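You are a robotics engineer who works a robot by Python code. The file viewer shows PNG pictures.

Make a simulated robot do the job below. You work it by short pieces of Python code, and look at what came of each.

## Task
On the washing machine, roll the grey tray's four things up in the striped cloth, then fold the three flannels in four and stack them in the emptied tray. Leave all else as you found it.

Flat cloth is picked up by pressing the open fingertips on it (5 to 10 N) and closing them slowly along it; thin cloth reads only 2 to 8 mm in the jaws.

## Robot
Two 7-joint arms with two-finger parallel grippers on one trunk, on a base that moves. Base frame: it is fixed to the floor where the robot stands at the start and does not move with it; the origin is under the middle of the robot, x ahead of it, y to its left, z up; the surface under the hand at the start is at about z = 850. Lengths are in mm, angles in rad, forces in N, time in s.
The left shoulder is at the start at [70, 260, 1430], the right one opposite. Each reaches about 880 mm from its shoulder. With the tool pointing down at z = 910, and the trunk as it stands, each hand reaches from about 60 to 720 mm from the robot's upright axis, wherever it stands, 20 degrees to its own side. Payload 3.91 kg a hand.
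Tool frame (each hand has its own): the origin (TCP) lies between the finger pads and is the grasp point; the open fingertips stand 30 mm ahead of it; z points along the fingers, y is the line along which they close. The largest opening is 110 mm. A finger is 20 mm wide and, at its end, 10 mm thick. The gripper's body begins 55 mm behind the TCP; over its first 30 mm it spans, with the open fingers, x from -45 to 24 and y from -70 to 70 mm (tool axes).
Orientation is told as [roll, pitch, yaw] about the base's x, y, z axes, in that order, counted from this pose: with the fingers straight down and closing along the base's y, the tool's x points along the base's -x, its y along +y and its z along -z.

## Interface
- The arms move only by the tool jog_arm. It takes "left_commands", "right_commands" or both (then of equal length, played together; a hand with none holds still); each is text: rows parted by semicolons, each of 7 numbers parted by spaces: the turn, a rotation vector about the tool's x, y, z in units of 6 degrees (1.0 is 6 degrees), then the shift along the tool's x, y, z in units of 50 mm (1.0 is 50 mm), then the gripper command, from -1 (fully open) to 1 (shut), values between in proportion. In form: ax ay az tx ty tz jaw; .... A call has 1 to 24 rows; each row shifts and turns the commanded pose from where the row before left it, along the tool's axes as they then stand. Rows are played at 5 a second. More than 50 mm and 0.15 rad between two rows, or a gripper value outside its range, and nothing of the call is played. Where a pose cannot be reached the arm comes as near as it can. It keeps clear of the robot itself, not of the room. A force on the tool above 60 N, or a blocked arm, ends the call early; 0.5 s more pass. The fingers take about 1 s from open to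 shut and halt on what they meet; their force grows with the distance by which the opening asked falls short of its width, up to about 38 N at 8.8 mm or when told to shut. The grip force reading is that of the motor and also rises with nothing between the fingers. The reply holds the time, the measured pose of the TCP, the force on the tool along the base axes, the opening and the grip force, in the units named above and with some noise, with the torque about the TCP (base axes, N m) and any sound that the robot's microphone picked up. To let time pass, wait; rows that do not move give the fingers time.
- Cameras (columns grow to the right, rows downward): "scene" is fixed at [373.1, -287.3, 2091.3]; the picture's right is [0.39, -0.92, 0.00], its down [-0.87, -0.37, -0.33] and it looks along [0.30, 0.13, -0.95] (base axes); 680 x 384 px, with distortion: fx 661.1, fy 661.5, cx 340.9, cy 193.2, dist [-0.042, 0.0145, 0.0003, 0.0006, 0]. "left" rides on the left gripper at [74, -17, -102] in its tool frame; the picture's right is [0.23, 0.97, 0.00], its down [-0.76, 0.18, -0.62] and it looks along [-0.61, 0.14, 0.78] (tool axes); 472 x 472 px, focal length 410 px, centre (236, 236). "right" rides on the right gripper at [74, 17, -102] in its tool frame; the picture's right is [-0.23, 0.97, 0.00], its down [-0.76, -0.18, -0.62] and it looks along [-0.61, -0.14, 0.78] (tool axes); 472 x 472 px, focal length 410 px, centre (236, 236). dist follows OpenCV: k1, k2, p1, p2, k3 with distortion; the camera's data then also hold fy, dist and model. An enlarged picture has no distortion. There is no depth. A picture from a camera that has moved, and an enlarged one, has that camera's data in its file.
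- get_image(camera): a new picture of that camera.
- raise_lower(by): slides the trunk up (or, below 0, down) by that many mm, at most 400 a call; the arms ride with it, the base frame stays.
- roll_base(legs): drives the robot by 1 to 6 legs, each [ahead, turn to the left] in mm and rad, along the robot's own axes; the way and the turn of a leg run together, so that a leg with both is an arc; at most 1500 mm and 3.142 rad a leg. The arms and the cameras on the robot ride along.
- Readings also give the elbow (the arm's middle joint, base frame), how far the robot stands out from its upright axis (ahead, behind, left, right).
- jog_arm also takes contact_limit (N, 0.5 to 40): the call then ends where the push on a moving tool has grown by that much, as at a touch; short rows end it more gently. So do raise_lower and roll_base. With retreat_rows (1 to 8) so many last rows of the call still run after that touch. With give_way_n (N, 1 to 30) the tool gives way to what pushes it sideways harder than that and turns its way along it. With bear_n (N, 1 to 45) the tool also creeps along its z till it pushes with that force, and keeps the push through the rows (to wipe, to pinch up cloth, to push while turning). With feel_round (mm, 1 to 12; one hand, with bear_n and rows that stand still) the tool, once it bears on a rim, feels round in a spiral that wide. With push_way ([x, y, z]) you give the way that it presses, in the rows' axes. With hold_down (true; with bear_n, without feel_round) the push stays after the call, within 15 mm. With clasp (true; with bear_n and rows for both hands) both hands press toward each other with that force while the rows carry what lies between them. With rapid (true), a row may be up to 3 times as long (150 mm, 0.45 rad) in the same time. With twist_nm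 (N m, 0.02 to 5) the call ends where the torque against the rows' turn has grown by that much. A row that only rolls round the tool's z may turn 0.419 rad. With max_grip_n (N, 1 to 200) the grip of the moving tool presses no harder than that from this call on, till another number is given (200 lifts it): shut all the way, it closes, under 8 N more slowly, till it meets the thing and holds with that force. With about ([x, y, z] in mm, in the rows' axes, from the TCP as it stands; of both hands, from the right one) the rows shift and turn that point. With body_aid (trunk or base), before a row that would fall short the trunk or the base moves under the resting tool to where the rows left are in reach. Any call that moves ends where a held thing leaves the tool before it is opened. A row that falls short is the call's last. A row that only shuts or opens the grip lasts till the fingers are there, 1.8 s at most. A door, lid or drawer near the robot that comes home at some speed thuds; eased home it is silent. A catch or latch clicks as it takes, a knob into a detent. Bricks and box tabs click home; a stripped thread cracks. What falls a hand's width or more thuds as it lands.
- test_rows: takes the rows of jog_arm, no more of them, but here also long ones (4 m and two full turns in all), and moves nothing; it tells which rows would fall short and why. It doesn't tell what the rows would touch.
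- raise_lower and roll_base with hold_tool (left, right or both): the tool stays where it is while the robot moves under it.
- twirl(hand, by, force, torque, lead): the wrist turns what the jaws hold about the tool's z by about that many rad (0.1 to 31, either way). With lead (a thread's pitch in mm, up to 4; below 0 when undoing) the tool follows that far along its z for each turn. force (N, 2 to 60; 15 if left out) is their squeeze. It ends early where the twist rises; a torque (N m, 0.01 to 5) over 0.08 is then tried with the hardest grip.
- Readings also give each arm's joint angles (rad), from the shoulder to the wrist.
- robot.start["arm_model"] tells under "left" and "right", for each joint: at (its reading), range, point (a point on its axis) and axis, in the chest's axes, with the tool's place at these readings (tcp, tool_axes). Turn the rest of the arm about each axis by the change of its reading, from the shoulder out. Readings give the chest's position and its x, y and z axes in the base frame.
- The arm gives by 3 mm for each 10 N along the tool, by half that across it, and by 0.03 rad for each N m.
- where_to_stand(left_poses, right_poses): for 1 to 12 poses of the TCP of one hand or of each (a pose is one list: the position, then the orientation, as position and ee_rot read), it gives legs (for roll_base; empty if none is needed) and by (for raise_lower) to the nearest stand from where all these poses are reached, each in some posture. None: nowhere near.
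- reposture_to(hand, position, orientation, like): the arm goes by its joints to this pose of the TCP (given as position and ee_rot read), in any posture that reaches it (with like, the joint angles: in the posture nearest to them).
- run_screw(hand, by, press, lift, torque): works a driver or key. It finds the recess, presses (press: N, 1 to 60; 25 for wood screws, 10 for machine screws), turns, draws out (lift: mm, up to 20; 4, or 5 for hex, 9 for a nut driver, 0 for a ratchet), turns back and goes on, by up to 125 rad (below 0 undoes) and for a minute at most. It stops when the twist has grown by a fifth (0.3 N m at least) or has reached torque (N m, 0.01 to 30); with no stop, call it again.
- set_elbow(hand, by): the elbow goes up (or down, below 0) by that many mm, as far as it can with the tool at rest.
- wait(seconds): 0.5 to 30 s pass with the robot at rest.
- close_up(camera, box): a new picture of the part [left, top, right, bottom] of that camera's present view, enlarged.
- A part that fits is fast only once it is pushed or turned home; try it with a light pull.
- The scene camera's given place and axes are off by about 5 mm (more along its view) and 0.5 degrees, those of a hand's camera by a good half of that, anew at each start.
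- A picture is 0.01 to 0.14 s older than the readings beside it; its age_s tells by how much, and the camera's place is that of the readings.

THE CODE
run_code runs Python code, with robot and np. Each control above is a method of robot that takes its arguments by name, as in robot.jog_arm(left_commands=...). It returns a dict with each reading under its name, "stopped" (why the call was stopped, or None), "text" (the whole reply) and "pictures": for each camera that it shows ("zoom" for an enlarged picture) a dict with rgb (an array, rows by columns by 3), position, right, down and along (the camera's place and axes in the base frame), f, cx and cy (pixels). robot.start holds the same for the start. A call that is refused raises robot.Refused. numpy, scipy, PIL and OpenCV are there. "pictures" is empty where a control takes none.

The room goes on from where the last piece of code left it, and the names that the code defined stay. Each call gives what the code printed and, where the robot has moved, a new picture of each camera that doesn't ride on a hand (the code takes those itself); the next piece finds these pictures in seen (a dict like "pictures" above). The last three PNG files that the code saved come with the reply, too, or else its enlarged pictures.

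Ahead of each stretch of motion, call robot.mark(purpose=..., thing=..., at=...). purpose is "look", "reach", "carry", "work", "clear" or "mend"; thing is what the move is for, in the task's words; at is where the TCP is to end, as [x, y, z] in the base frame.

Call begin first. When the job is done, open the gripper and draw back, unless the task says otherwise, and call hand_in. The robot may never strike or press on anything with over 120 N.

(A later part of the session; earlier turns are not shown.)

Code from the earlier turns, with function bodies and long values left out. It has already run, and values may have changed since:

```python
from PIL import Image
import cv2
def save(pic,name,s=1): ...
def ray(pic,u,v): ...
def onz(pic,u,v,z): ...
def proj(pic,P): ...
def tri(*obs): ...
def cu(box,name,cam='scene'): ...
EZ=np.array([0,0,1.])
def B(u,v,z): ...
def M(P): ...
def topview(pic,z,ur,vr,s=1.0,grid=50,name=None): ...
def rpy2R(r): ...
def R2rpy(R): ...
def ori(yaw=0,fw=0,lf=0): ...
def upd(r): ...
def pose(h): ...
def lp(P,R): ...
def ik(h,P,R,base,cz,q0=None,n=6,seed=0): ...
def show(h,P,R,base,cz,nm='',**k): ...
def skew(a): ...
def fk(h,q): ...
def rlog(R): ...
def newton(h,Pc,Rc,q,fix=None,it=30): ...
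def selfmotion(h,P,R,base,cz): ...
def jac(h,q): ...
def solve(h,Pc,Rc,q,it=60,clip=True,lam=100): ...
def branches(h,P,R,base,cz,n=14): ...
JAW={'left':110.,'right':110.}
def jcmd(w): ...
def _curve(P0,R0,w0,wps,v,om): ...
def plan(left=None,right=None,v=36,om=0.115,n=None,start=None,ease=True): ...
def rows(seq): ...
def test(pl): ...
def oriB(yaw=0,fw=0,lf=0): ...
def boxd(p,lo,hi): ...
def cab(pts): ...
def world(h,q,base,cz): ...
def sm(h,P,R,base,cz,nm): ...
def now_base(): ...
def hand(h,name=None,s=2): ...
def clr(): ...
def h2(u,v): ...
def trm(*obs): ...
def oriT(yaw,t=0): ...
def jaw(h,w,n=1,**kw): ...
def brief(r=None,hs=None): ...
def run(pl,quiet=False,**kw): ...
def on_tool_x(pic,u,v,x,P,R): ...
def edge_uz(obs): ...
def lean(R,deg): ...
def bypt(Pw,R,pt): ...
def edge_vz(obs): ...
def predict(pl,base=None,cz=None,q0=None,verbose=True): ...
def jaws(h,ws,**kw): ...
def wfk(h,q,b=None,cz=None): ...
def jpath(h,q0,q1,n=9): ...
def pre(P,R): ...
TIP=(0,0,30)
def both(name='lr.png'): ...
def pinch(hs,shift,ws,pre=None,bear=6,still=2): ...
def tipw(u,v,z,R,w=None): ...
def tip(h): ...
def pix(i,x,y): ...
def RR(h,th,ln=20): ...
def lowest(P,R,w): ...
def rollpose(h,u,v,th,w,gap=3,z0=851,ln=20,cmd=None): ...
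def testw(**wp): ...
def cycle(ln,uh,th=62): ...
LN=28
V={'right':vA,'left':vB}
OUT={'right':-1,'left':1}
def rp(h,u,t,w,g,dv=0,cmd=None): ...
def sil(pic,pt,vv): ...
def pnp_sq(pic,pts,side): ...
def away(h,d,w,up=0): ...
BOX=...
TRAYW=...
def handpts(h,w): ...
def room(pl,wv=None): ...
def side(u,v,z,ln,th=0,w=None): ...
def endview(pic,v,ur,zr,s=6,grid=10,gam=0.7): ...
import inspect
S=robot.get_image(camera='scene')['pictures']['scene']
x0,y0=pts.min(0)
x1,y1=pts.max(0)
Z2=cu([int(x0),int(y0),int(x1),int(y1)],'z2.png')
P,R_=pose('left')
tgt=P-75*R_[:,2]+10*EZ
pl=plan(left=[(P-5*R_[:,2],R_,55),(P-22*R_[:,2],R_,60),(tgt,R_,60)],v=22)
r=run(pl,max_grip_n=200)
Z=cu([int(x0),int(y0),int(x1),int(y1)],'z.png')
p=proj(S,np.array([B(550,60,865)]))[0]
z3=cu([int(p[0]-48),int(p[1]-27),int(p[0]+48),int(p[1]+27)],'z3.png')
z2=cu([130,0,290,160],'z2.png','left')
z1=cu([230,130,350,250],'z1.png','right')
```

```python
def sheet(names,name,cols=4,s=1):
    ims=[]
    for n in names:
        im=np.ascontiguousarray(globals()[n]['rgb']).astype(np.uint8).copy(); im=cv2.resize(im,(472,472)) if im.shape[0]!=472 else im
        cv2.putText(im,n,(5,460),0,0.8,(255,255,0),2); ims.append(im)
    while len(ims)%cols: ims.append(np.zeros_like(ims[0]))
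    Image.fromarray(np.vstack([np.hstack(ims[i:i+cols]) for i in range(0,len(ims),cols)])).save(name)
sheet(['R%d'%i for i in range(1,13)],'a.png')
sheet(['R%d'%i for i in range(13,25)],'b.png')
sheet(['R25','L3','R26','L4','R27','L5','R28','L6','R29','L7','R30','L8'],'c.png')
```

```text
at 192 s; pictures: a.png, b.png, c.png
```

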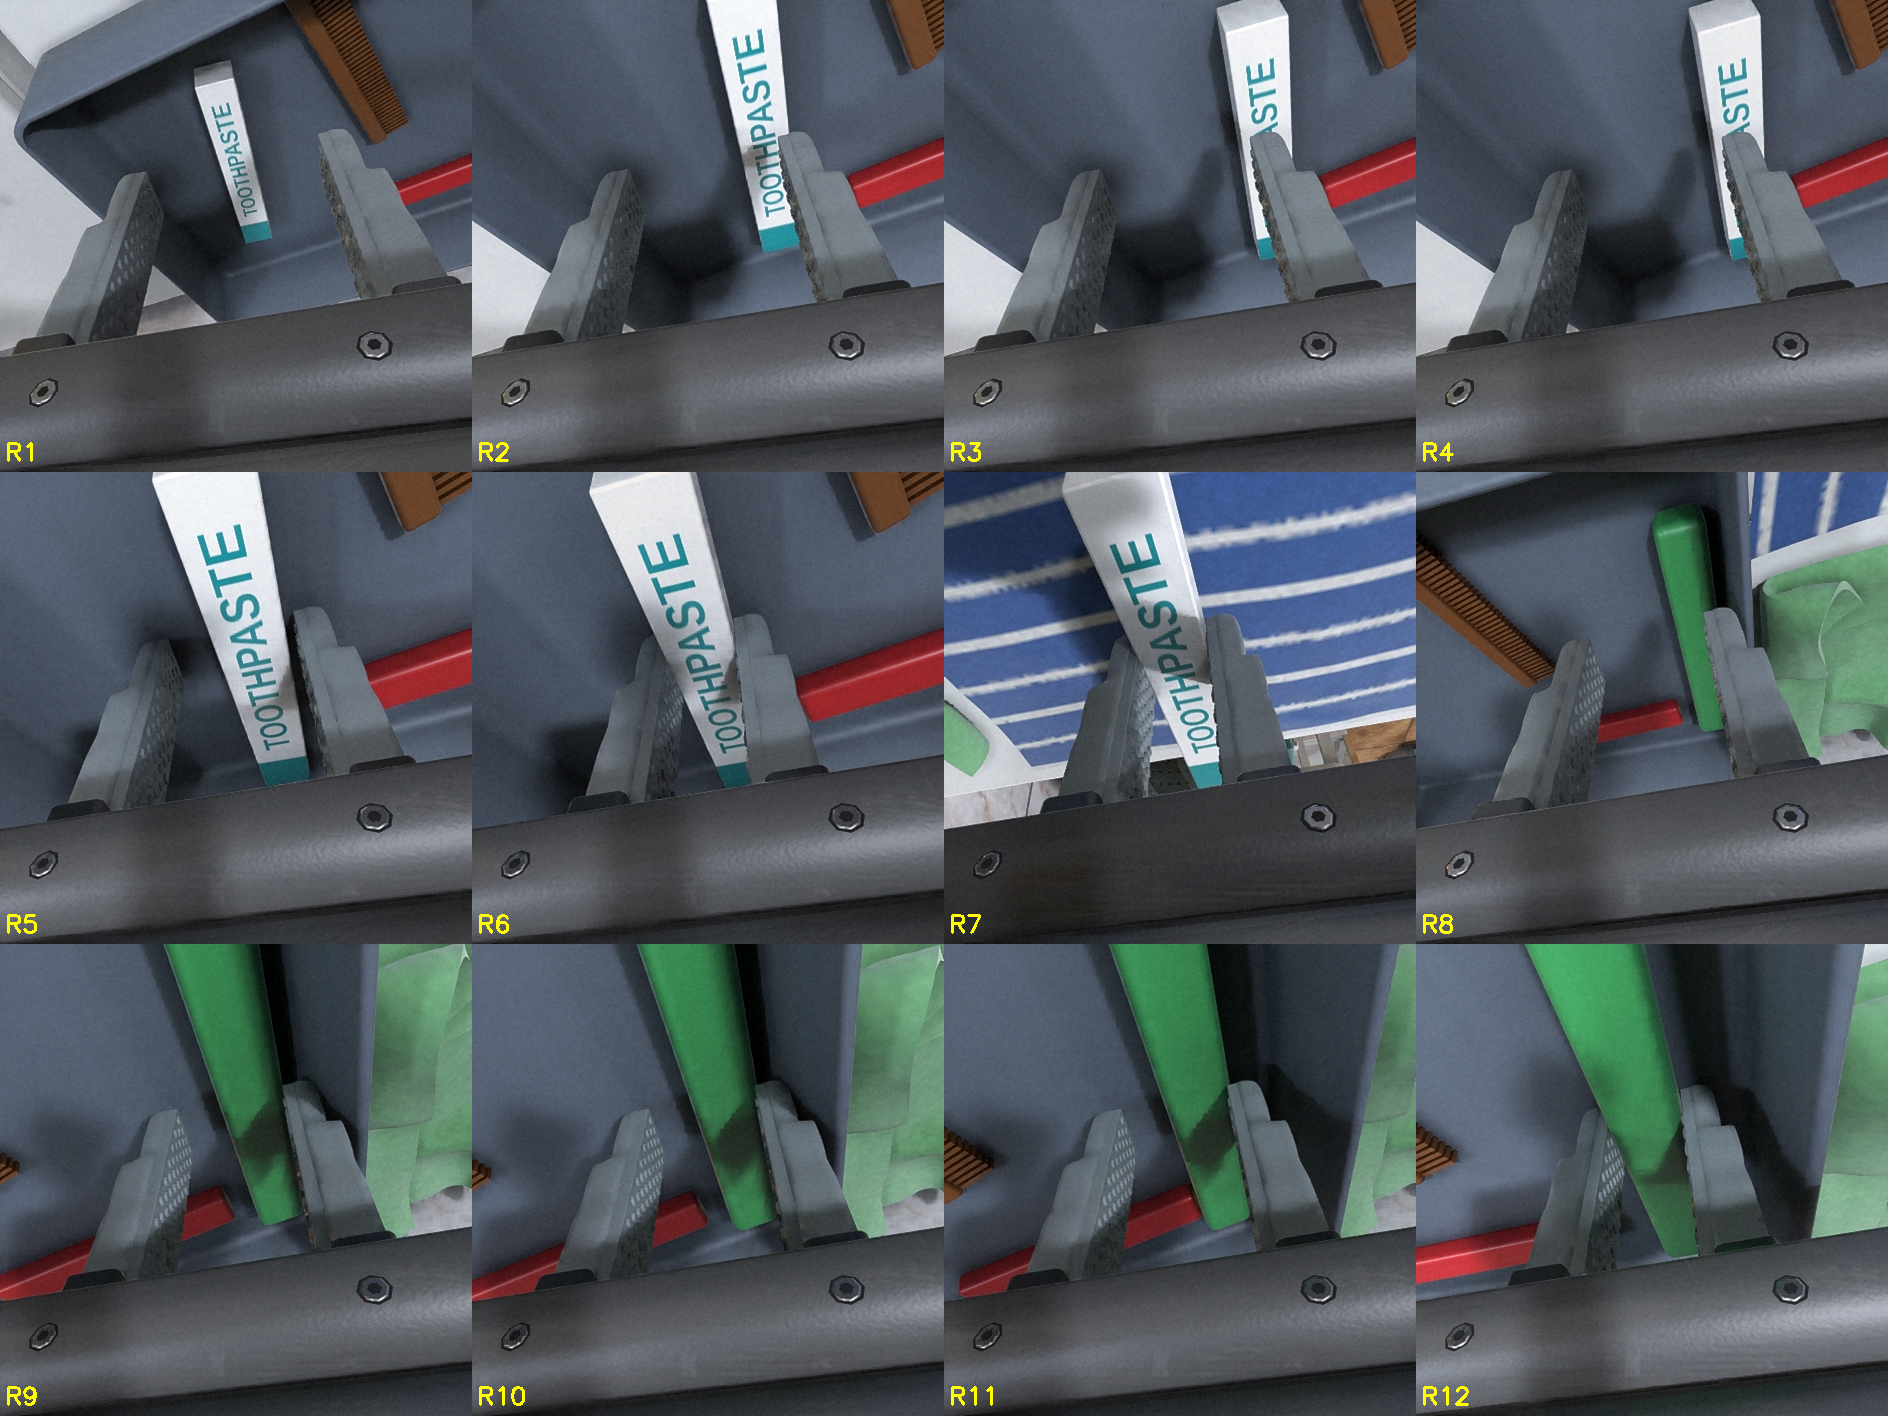

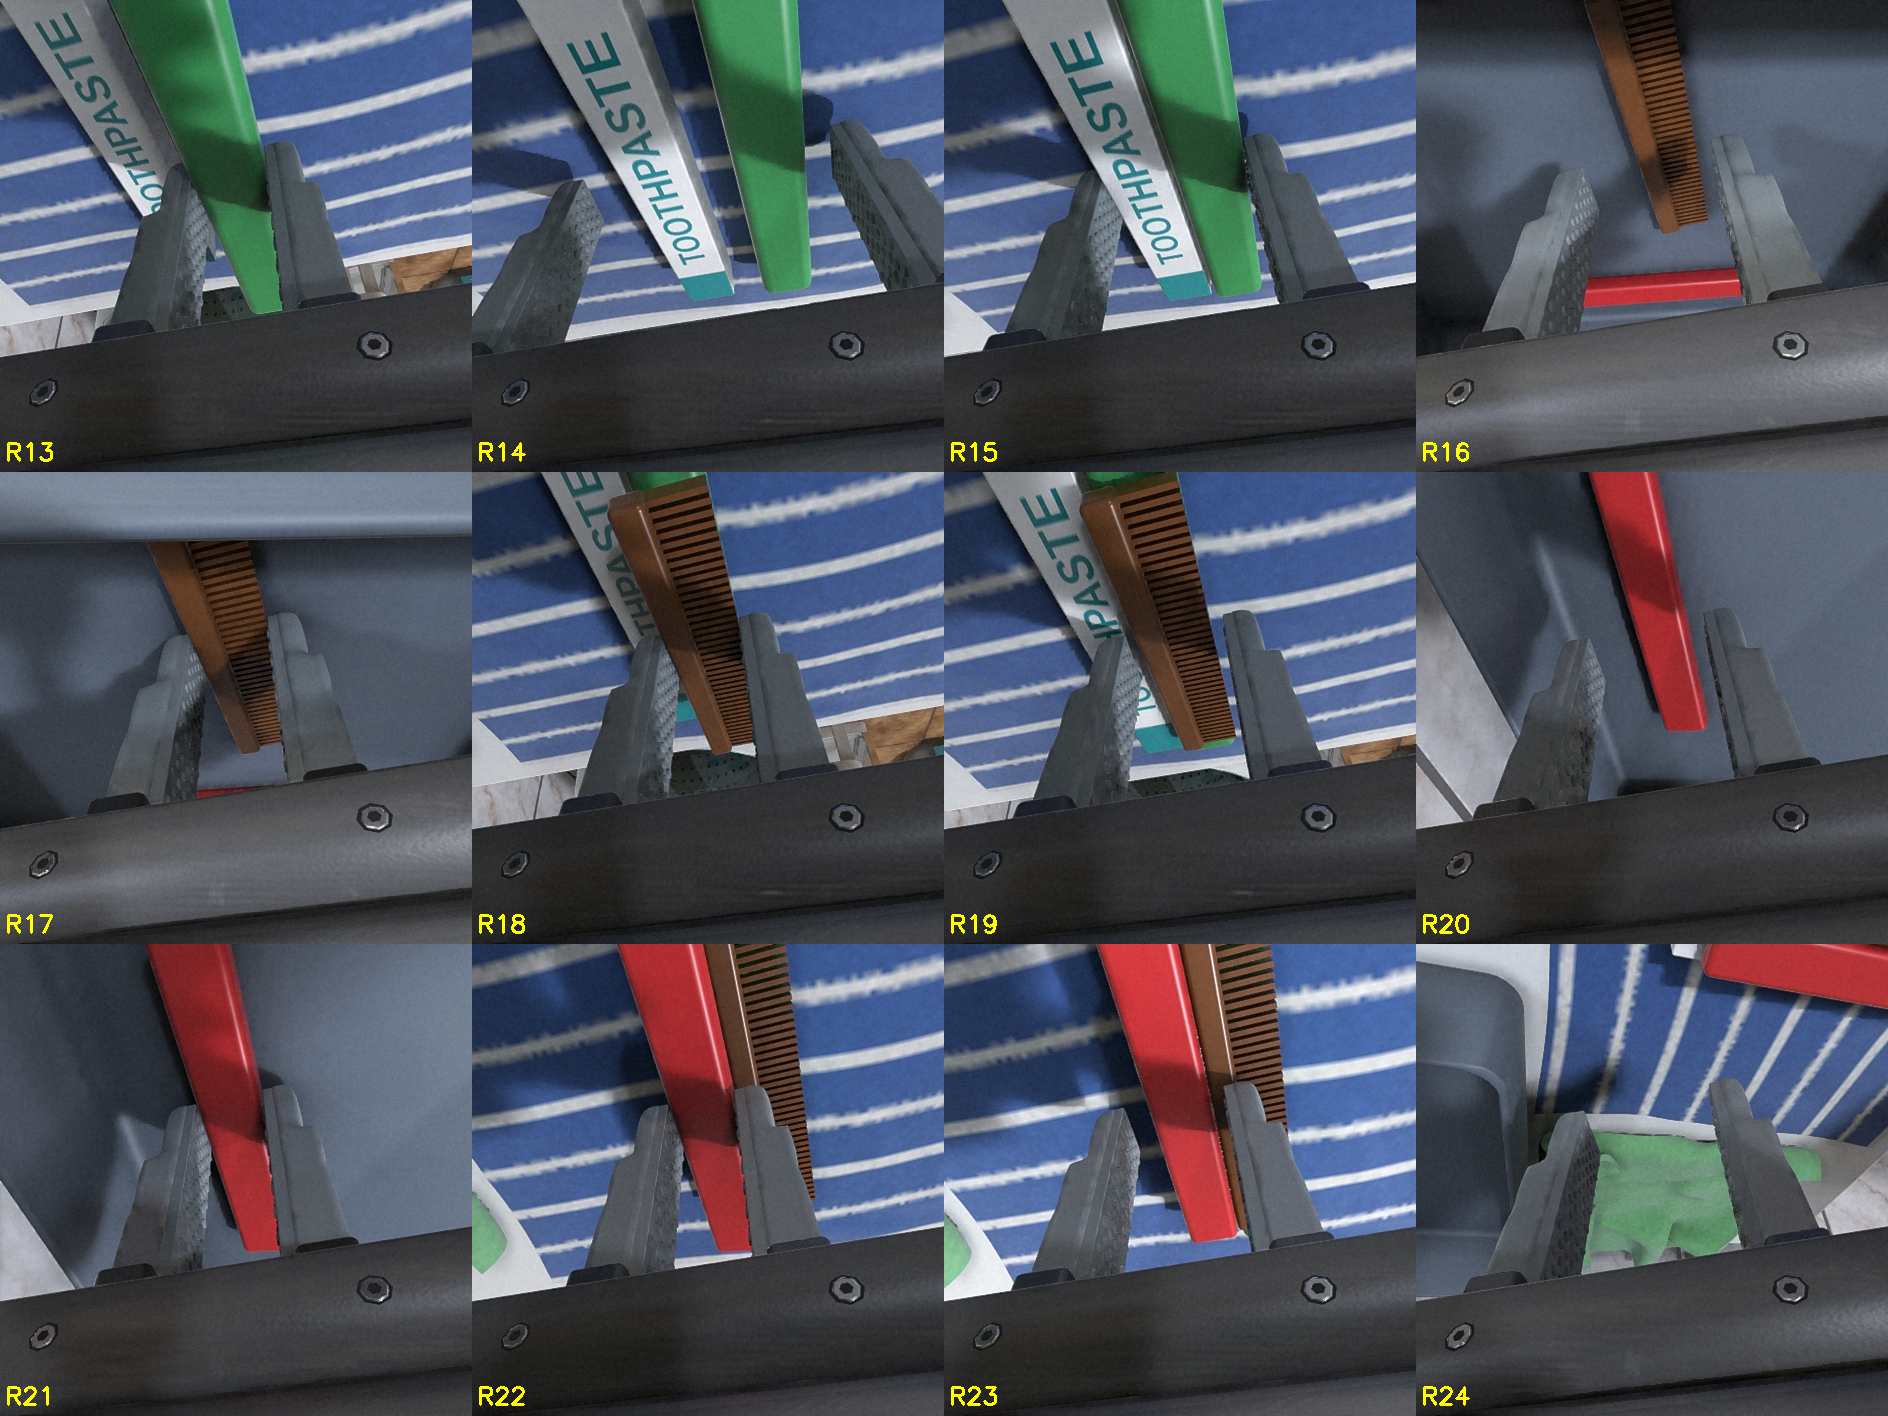

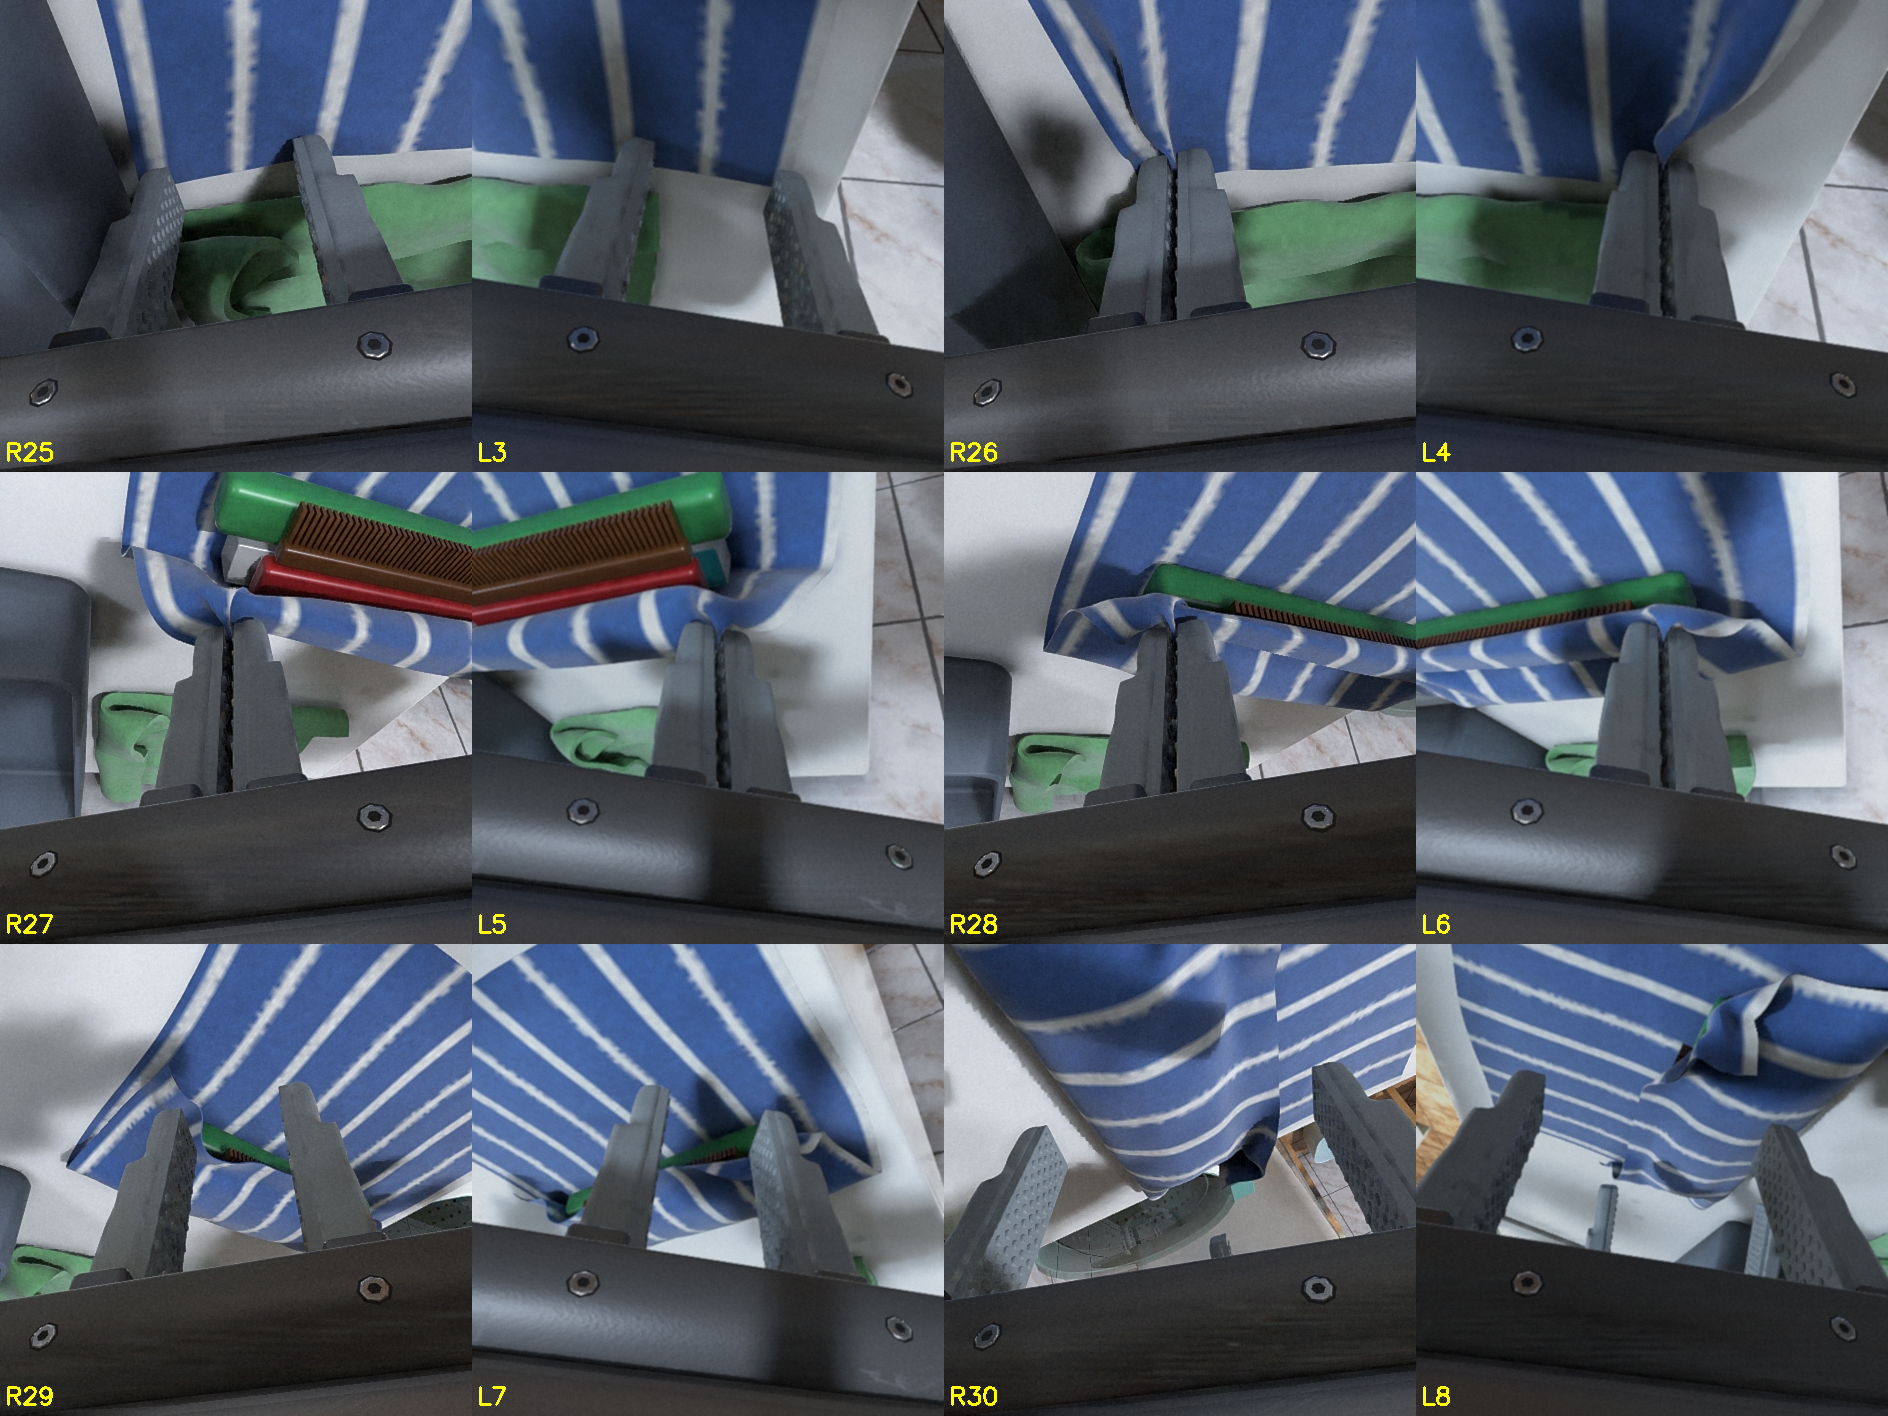

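```python
sheet(['R31','L9','R32','L10','R33','L11','R34','L12','R35','L13','R36','L14'],'a.png')
sheet(['R37','L15','R38','L16','R39','L17','R40','L18','L19','R41','L20','L21'],'b.png')
sheet(['R42','L22','L23','R43','L24','R44','L25','R45','L26','R46','L27','R47','L28','R48','L29'],'c.png')
print(BOX); print(TRAYW); print(TIP, OUT, V, LN)
```

```text
{'machine': ((377, -450, 0), (975, 147, 850)), 'counter': ((365, -1700, 0), (975, -478, 872)), 'wall': ((950, -3000, 0), (2000, 3000, 3000))}
{'tn': ((648, -440, 850), (653, -135, 925)), 'tl': ((648, -140, 850), (912, -135, 925)), 'tr': ((648, -440, 850), (912, -435, 925)), 'tf': ((907, -440, 850), (912, -135, 925))}
(0, 0, 30) {'right': -1, 'left': 1} {'right': -5, 'left': 32} 28
at 192 s; pictures: a.png, b.png, c.png
```

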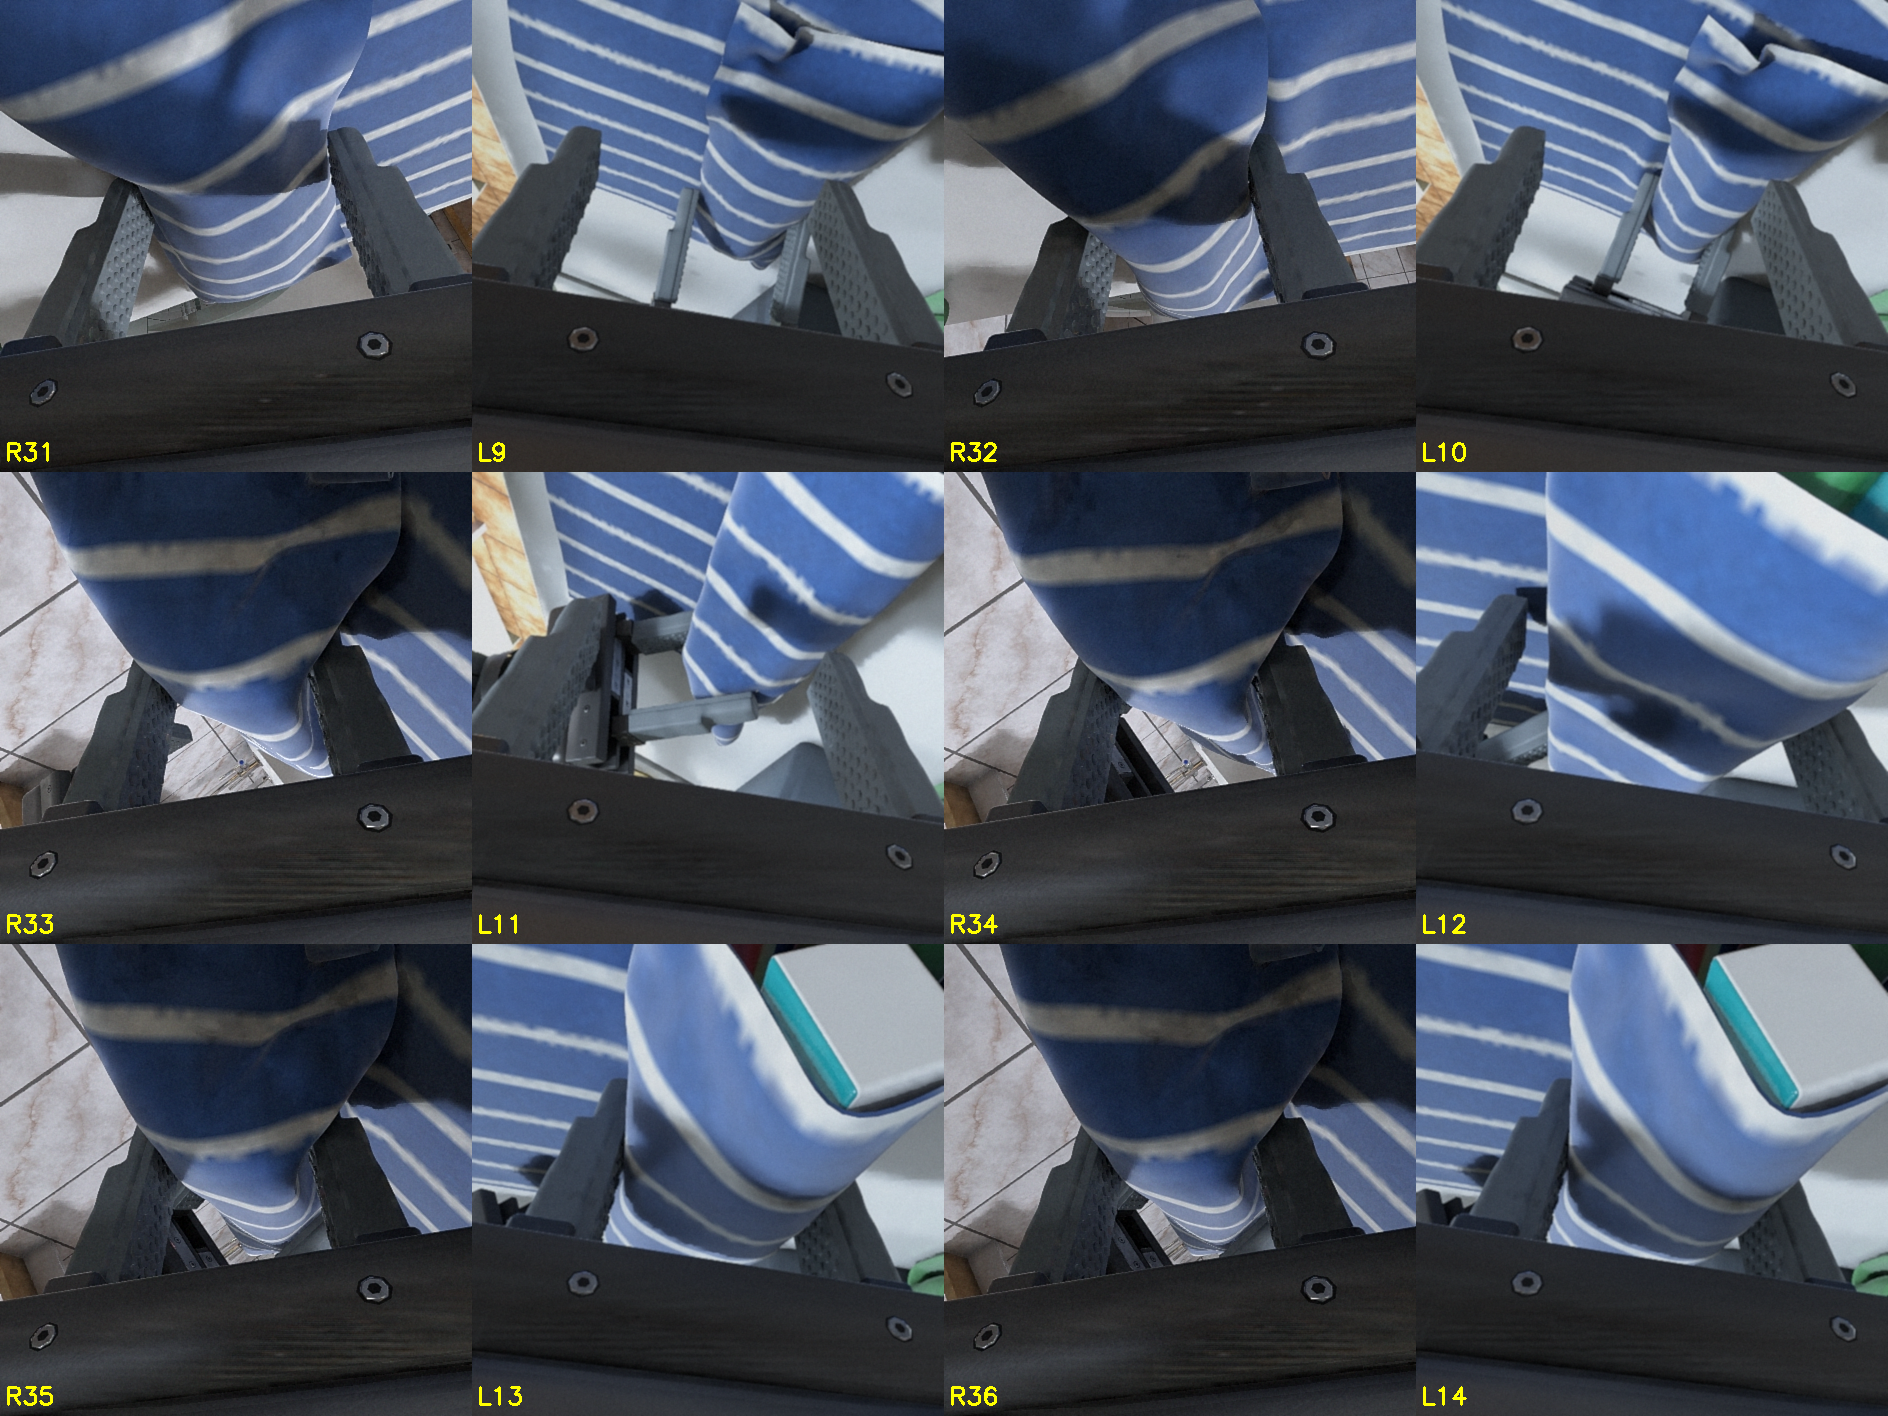

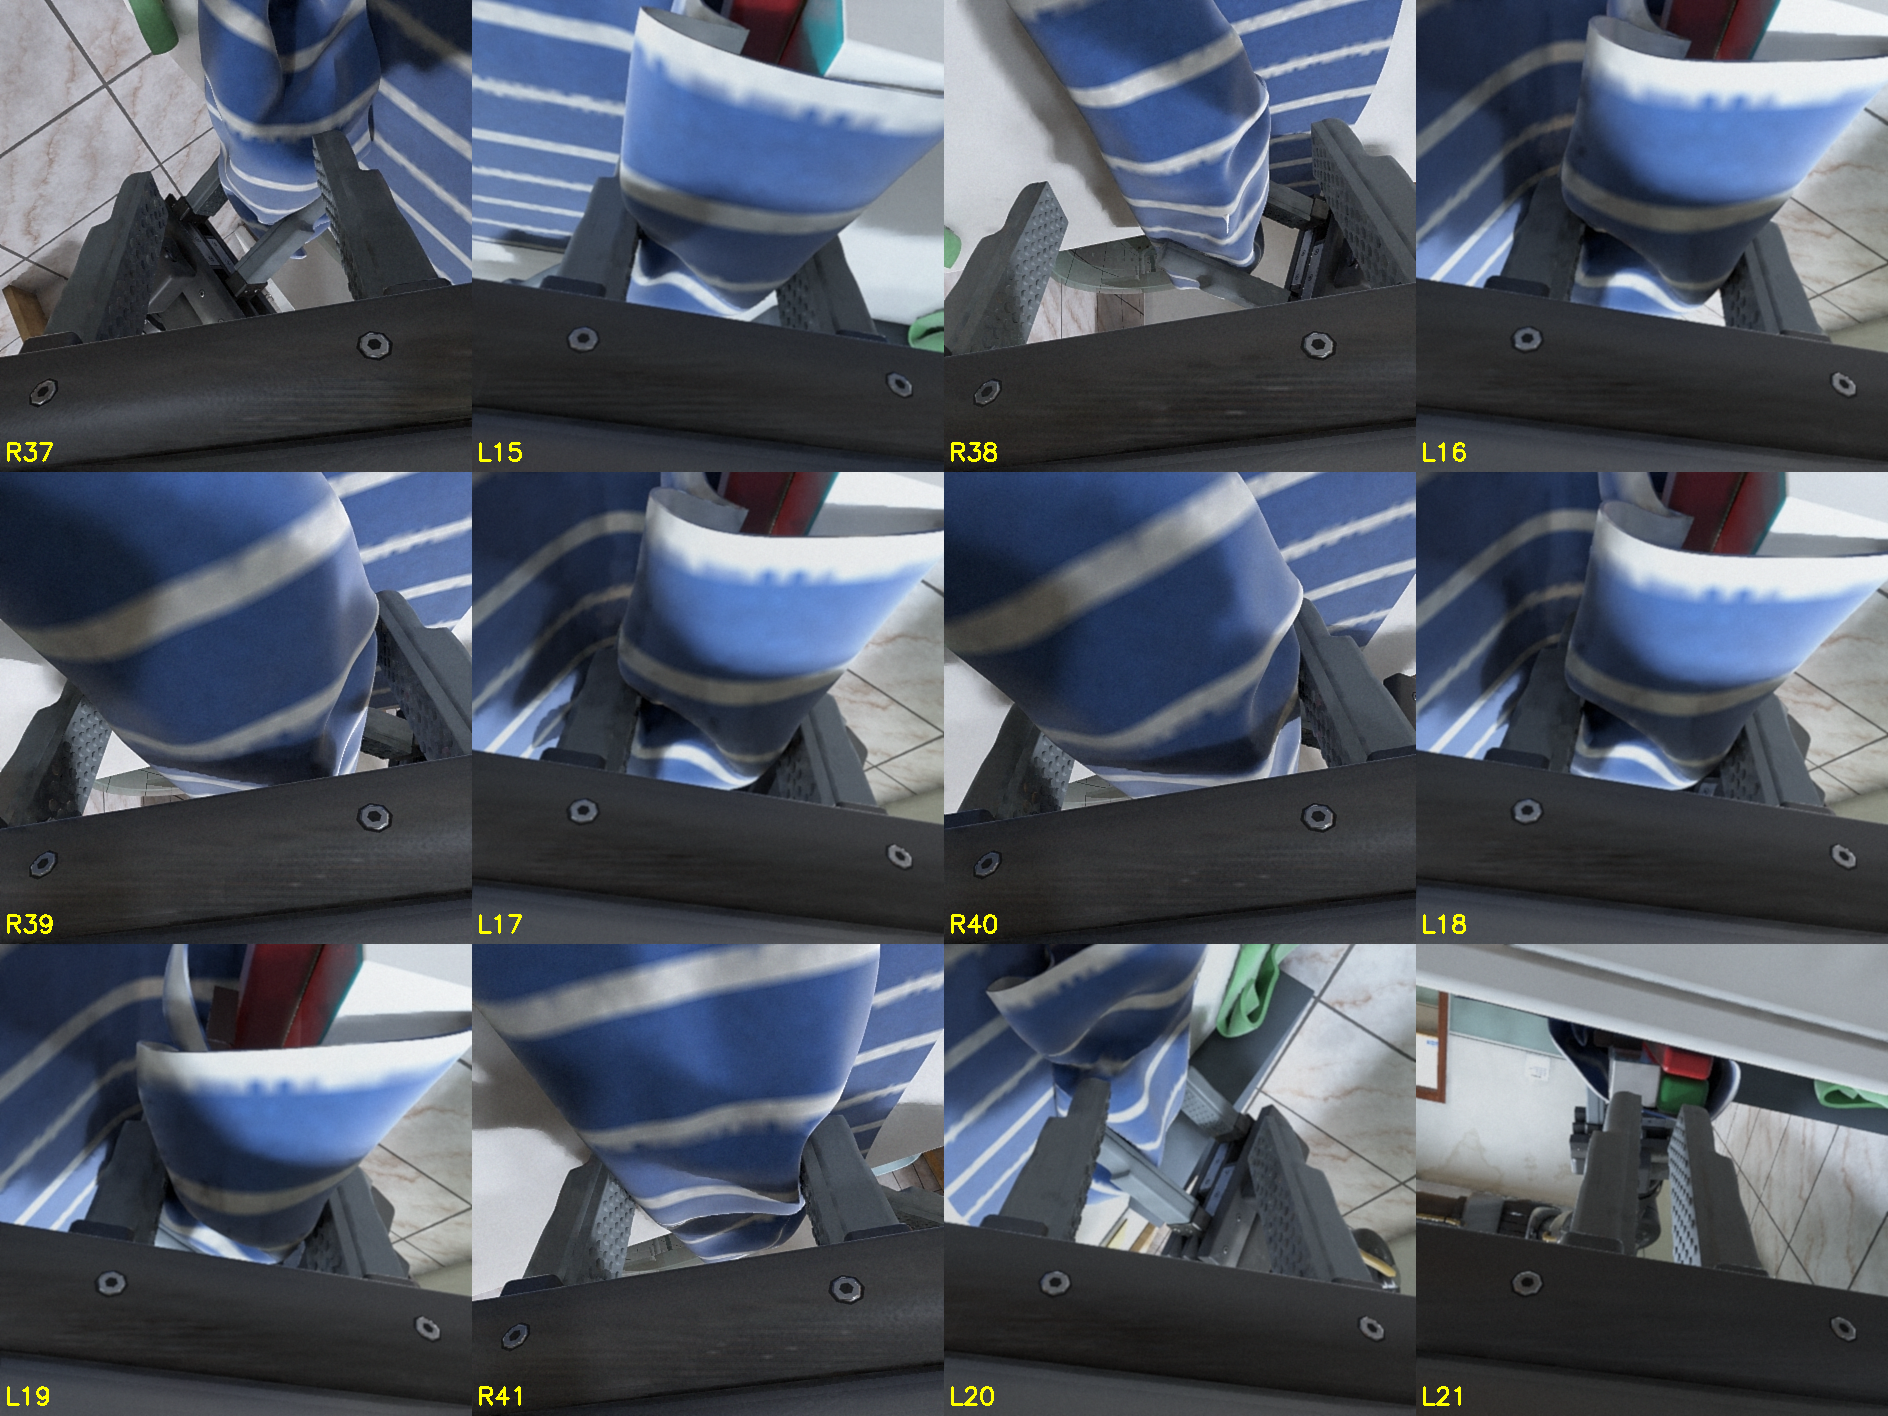

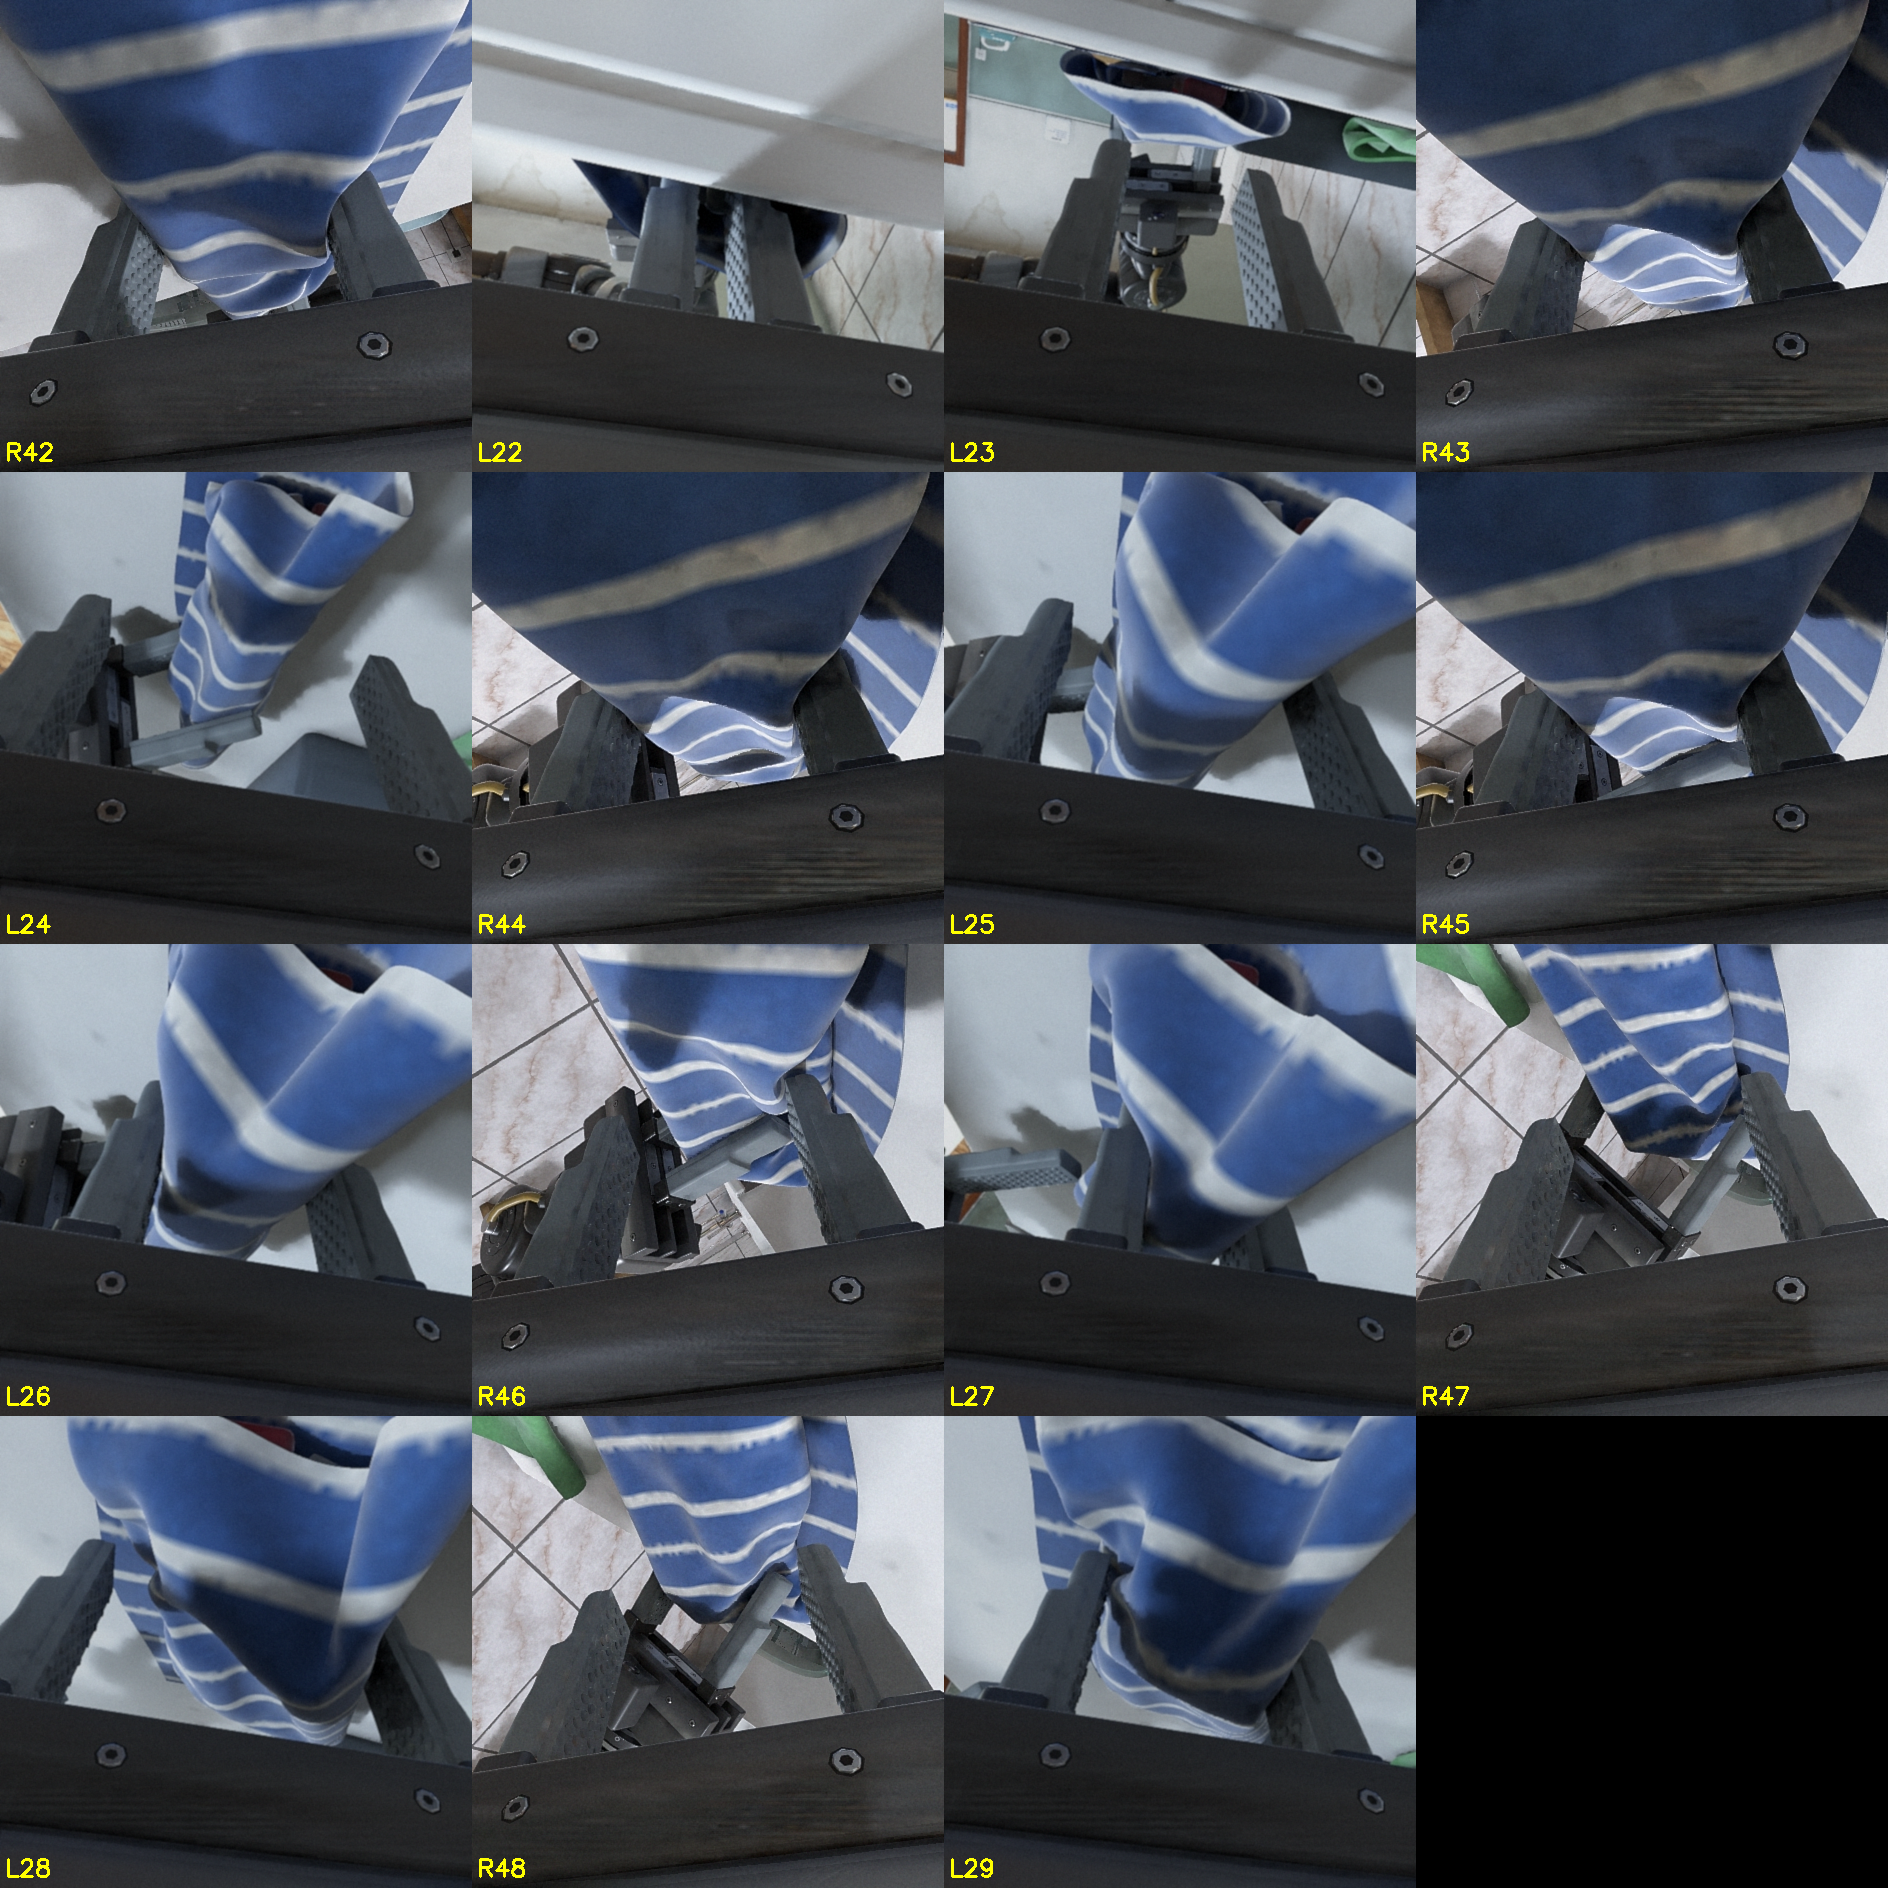

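```python
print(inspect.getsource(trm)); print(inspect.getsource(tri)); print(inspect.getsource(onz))
# corner tip
print('corner', trm([(z3,h2(385,443)),(z1,h2(505,608))]))
print('comb end back top', trm([(z3,h2(648,620)),(z2,h2(322,75))]), trm([(z3,h2(648,578)),(z2,h2(378,128))]))
print('lower piece stripe2 corner', trm([(z3,h2(505,522)),(z1,h2(640,462))]))
print('stripe2 bend', trm([(z3,h2(555,432)),(z2,h2(480,345))]))
print('apex', trm([(z3,h2(720,402)),(z2,h2(497,632))]))
Z=cu([int(x0),int(y0),int(x1),int(y1)],'z.png')
topview(Z,852,(450,700),(-170,170),3,50,'tv.png')
L,R=both('lr.png')
```

```text
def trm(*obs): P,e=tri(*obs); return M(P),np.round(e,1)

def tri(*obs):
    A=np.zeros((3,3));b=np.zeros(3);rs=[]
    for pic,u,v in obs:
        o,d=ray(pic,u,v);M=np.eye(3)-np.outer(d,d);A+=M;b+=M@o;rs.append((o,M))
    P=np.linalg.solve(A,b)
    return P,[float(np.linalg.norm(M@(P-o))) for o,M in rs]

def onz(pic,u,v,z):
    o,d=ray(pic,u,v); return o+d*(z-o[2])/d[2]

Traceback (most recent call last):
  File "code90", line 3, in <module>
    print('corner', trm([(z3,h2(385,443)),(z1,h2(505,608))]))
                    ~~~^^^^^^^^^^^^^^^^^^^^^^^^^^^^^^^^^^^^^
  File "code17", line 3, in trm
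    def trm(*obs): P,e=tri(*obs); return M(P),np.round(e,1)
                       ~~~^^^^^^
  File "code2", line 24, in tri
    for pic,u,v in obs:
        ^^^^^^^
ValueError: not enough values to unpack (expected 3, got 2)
at 192 s; pictures: none, as the robot has not moved
```

```python
def t2(*a): return trm(*[(p_,*h2(x,y)) for p_,x,y in a])
print('corner', t2((z3,385,443),(z1,505,608)))
print('comb end back top', t2((z3,648,620),(z2,322,75)), t2((z3,648,578),(z2,378,128)))
print('lower piece stripe2 corner', t2((z3,505,522),(z1,640,462)))
print('stripe2 bend', t2((z3,555,432),(z2,480,345)))
print('apex', t2((z3,720,402),(z2,497,632)))
Z=cu([int(x0),int(y0),int(x1),int(y1)],'z.png')
topview(Z,852,(450,700),(-170,170),3,50,'tv.png')
L,R=both('lr.png')
```

```text
corner (array([539.2,  93.8, 876.7]), array([4.2, 4.2]))
comb end back top (array([524.5,  59.1, 857.9]), array([5.7, 5.7])) (array([529.8,  59.2, 861.6]), array([5.9, 5.9]))
lower piece stripe2 corner (array([532.9,  80.1, 863.7]), array([4.1, 4.1]))
stripe2 bend (array([543.,  67., 888.]), array([6.1, 6.1]))
apex (array([548.8,  44.6, 893. ]), array([6.3, 6.3]))
at 192 s; pictures: z.png, tv.png, lr.png
```

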